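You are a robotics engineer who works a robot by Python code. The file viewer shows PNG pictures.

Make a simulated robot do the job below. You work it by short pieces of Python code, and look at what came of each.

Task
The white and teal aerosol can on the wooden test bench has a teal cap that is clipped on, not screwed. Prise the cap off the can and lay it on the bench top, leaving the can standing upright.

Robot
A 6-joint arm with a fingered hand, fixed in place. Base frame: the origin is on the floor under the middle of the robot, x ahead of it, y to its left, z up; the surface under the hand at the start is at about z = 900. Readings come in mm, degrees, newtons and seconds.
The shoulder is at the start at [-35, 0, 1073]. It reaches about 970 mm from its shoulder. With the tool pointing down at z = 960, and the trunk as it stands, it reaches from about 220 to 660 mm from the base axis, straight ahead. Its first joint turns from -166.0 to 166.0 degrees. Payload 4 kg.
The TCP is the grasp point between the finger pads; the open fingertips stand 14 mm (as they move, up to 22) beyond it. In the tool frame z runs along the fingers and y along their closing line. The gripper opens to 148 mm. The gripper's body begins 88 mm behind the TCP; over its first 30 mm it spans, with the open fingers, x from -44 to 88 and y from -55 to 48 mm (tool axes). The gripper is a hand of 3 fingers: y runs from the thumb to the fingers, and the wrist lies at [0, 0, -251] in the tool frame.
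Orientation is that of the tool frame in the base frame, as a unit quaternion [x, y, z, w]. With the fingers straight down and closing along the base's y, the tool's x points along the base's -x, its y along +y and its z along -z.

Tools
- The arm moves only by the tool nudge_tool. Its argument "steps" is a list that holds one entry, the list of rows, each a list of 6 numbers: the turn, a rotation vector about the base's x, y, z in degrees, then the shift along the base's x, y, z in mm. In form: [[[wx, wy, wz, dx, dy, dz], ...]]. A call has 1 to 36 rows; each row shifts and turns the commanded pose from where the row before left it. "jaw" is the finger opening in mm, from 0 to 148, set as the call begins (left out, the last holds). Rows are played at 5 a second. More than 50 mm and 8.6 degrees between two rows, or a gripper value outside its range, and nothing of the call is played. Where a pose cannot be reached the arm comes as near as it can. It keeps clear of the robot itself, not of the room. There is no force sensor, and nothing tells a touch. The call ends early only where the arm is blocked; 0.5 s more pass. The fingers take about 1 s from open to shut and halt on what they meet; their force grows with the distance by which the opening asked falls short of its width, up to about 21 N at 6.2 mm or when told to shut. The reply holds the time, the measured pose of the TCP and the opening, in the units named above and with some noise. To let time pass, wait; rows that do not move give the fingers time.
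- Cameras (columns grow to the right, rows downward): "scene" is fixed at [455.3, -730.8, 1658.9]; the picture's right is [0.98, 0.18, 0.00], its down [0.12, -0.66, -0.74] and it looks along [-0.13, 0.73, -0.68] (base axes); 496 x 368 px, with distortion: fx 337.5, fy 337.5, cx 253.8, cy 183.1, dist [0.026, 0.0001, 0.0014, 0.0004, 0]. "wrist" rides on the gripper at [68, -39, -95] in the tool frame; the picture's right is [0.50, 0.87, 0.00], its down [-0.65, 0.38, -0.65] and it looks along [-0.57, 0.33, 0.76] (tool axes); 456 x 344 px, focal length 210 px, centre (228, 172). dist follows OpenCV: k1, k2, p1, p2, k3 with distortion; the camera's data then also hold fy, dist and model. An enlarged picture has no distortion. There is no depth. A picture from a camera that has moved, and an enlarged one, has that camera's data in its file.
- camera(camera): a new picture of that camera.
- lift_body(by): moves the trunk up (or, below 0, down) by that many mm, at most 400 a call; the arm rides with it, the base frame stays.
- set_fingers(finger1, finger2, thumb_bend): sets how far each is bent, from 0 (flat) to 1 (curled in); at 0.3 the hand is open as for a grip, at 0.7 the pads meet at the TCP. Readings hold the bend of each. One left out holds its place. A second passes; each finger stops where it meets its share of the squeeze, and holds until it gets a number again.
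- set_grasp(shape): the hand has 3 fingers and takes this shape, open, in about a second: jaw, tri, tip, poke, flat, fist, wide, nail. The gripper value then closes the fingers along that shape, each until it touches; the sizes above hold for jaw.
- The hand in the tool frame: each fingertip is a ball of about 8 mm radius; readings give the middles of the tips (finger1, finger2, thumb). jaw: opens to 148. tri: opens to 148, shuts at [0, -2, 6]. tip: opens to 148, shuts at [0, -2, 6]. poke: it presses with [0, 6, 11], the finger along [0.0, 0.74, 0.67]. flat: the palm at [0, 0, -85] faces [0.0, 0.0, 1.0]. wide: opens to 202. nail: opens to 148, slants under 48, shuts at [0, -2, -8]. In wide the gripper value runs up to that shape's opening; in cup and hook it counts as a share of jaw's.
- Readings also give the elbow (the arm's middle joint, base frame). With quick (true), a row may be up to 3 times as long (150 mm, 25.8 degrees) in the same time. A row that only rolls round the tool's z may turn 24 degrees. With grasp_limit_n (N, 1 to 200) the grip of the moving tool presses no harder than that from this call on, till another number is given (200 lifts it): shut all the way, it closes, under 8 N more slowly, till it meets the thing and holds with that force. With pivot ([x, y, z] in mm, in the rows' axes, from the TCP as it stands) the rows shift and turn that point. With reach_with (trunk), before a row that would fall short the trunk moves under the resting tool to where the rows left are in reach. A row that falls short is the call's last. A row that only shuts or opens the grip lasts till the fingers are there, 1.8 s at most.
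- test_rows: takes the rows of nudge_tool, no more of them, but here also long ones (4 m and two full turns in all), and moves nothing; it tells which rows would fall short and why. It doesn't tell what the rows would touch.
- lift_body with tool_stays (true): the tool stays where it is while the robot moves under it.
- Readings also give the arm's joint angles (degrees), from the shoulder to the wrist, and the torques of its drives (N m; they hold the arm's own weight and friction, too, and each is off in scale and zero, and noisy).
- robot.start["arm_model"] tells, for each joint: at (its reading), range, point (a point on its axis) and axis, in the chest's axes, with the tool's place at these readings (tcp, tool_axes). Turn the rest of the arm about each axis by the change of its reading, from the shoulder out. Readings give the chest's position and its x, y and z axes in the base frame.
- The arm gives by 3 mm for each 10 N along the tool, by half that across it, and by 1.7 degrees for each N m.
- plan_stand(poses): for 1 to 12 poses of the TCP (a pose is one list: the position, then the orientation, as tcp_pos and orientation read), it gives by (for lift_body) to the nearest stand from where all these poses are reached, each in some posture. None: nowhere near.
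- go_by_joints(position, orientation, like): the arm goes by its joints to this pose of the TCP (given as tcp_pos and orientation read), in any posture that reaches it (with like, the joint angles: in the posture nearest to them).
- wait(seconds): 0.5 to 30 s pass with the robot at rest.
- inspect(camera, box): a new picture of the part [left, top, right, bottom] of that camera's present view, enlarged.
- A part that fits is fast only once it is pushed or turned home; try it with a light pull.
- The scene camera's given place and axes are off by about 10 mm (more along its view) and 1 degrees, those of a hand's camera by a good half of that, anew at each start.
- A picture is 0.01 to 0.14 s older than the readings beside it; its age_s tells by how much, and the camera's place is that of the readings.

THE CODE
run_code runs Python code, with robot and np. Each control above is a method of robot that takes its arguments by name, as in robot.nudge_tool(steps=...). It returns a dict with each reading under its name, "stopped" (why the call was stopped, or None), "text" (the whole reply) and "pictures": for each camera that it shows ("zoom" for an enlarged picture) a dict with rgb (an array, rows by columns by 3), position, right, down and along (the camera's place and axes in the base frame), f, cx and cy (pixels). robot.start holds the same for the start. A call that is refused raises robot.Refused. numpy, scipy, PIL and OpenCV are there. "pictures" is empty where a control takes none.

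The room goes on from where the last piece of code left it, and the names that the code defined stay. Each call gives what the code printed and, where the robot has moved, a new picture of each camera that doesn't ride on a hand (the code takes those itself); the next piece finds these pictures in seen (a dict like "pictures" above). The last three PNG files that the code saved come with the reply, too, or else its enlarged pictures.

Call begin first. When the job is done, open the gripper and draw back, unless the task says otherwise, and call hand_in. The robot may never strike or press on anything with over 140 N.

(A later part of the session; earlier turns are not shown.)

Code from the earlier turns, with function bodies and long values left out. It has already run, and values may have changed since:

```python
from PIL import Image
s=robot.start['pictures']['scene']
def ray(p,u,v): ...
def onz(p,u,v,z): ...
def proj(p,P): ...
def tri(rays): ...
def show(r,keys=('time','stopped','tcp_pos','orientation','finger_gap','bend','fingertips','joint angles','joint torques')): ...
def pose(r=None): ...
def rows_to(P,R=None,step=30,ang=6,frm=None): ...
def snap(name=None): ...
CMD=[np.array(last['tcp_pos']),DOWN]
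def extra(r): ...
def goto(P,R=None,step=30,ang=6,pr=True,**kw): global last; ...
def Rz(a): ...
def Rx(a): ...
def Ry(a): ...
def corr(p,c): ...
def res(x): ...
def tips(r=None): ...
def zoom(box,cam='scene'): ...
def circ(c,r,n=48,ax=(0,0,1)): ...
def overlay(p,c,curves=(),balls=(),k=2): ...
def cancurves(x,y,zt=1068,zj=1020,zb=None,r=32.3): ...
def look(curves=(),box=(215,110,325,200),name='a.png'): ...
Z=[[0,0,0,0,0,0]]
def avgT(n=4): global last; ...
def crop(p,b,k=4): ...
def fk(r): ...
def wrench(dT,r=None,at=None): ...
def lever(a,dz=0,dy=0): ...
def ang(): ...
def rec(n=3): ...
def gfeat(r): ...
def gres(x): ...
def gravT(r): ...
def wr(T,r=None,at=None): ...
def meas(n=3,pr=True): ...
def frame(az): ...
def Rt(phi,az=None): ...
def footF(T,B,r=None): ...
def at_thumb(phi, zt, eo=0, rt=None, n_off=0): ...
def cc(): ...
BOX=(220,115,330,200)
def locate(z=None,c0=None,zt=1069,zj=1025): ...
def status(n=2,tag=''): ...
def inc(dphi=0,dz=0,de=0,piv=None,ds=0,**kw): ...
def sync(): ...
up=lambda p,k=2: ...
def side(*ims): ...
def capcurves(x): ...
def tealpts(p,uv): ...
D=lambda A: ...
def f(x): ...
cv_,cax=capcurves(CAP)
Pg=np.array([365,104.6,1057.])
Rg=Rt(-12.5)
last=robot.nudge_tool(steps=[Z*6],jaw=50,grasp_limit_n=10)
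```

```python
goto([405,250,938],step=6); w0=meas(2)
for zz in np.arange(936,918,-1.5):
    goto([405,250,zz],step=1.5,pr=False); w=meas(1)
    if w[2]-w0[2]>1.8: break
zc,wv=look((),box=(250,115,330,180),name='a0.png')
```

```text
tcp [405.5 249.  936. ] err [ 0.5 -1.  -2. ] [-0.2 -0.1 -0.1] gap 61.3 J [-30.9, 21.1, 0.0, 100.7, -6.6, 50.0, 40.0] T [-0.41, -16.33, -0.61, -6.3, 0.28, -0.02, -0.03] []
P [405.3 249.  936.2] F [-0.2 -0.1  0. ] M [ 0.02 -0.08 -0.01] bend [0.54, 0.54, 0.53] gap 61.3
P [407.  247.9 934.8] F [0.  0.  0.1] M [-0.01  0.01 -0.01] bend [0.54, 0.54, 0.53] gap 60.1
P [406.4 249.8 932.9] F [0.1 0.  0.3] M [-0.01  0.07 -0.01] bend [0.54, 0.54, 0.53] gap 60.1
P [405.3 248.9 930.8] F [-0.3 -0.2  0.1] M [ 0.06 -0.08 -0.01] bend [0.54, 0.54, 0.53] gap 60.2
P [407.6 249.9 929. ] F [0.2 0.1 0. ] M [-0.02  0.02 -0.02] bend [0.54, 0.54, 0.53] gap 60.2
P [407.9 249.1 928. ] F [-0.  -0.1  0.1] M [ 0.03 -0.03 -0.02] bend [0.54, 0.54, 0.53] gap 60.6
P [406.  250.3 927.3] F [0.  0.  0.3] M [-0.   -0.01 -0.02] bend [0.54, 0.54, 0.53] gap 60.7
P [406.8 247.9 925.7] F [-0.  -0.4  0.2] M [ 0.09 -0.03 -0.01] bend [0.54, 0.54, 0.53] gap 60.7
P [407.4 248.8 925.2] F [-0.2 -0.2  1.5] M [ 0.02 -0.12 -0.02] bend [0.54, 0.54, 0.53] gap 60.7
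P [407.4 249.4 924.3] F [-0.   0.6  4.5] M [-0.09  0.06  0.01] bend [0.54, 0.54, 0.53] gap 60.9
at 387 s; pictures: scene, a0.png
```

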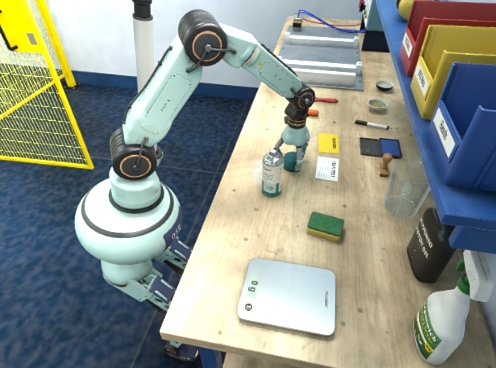

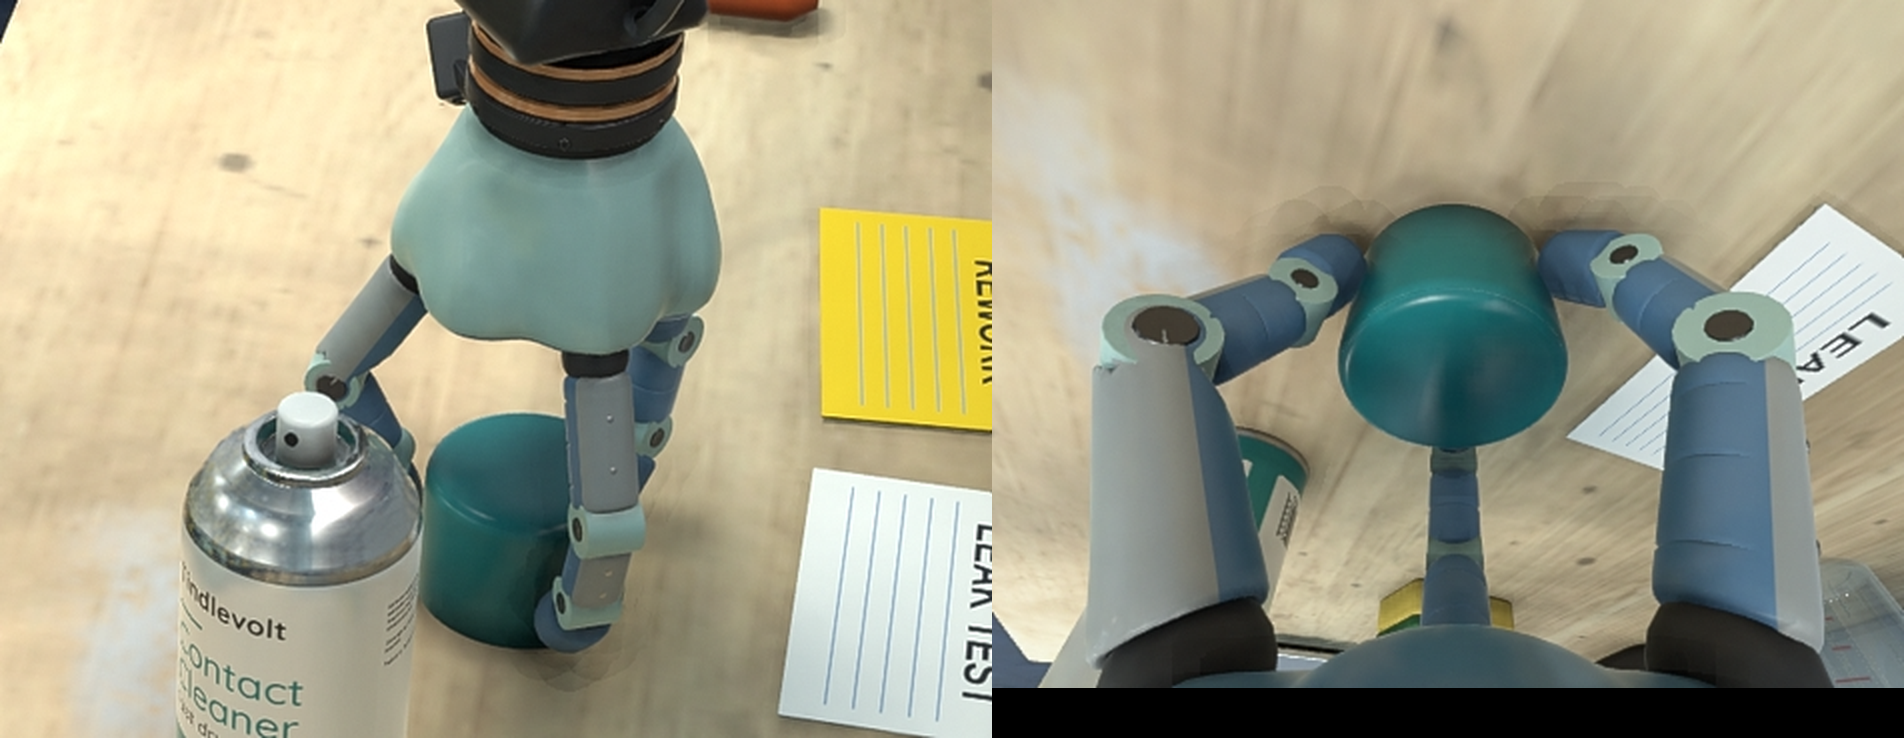

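```python
goto(CMD[0]+[0,0,1.5],step=1.5,pr=False); meas(1)
last=robot.nudge_tool(steps=[Z*4],jaw=70)
last=robot.nudge_tool(steps=[Z*4],jaw=100); meas(1)
goto([405,250,975],step=8)
goto([405,260,1150],step=25)
goto([340,340,1220],step=25,jaw=148,grasp_limit_n=200)
last=robot.wait(seconds=2); show(last)
zc,wv=look((),box=(235,125,335,205),name='a.png')
s2=robot.camera(camera='scene')['pictures']['scene']
Image.fromarray(side(up(s),up(s2))).save('cmp.png')
```

```text
P [407.3 249.4 924.4] F [0.3 0.2 3.2] M [-0.09  0.16  0.02] bend [0.54, 0.54, 0.53] gap 60.9
P [408.  249.3 923.7] F [-0.5 -0.3  0.4] M [ 0.07 -0.13 -0.  ] bend [0.43, 0.43, 0.44] gap 98.0
tcp [406.5 249.2 972.6] err [ 1.5 -0.8 -2.4] [-0.1 -0.1 -0.1] gap 98.0 J [-31.4, 18.3, 0.0, 98.3, -6.3, 55.2, 39.7] T [-0.7, -15.28, -0.59, -7.24, 0.29, 0.15, 0.01] []
tcp [ 405.8  258.4 1147.7] err [ 0.8 -1.6 -2.3] [-0.1 -0.1 -0.1] gap 98.1 J [-34.3, 11.8, 0.0, 78.8, -5.6, 81.4, 39.9] T [-0.38, -14.77, -0.7, -7.45, 0.25, 0.11, 0.0] []
tcp [ 338.9  336.7 1216.4] err [-1.1 -3.3 -3.6] [-0.2 -0.2 -0.1] gap 147.8 J [-48.2, 12.5, 0.0, 68.0, -7.5, 92.9, 52.6] T [-0.23, -13.73, -0.58, -7.68, 0.34, 0.13, -0.06] []
time: 398.8 | stopped: None | tcp_pos: [339.0, 336.6, 1216.3] | orientation: [0.738, 0.675, -0.001, 0.002] | finger_gap: 147.8 | bend: [0.3, 0.3, 0.3] | fingertips: [[71.2, 41.2, 6.7], [-70.8, 41.2, 5.8], [-0.4, -81.8, 6.2]] | joint angles: [-48.1, 12.5, 0.0, 68.1, -7.3, 92.9, 52.4] | joint torques: [-0.69, -14.37, -0.63, -7.55, 0.32, 0.05, -0.02]
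at 399 s; pictures: scene, a.png, cmp.png
```

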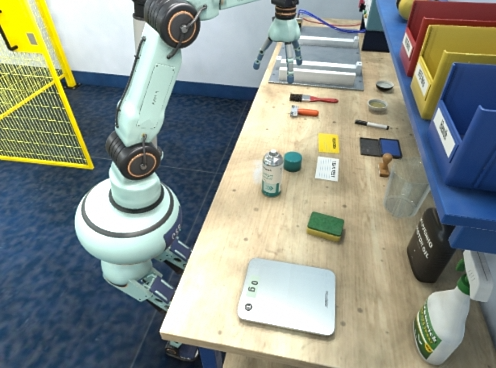

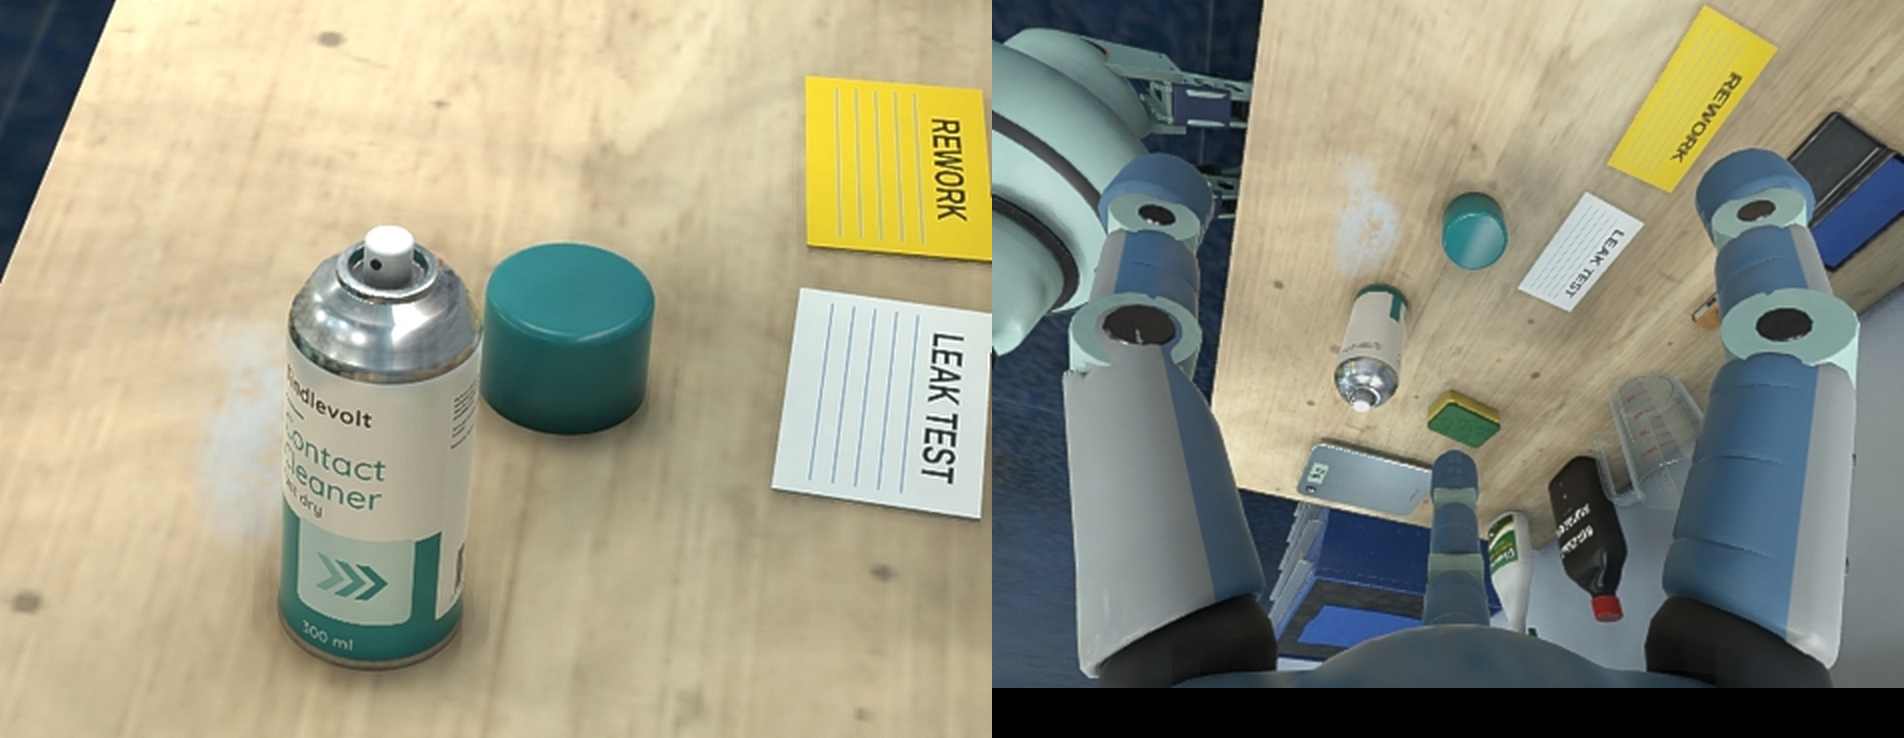

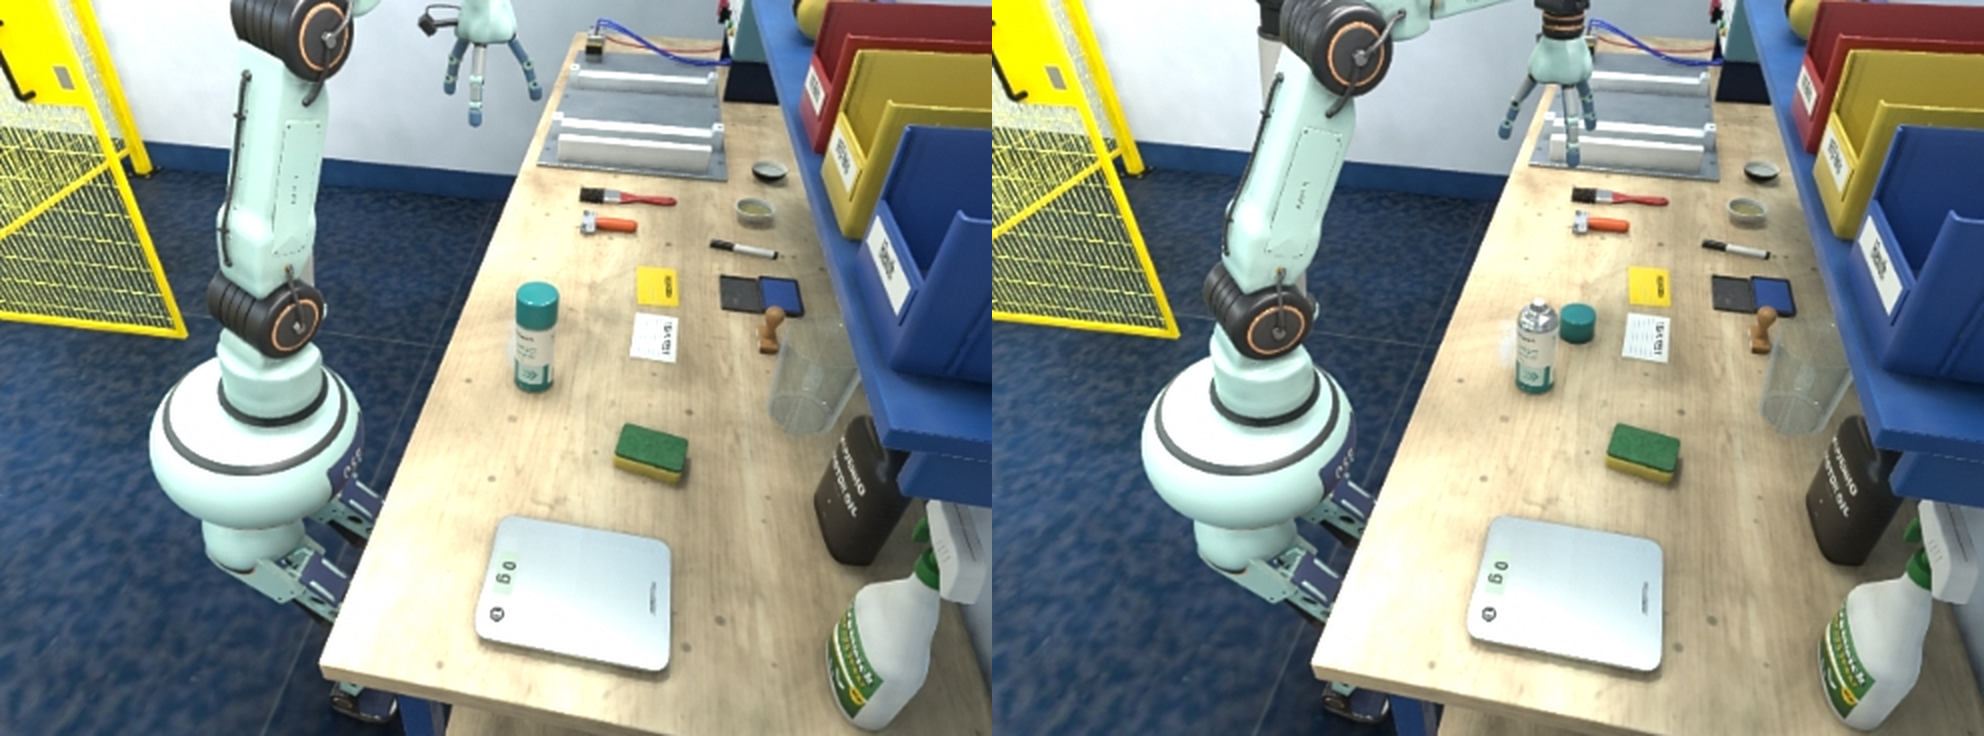

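Request:
hand_in()

```text
Handed in.
```

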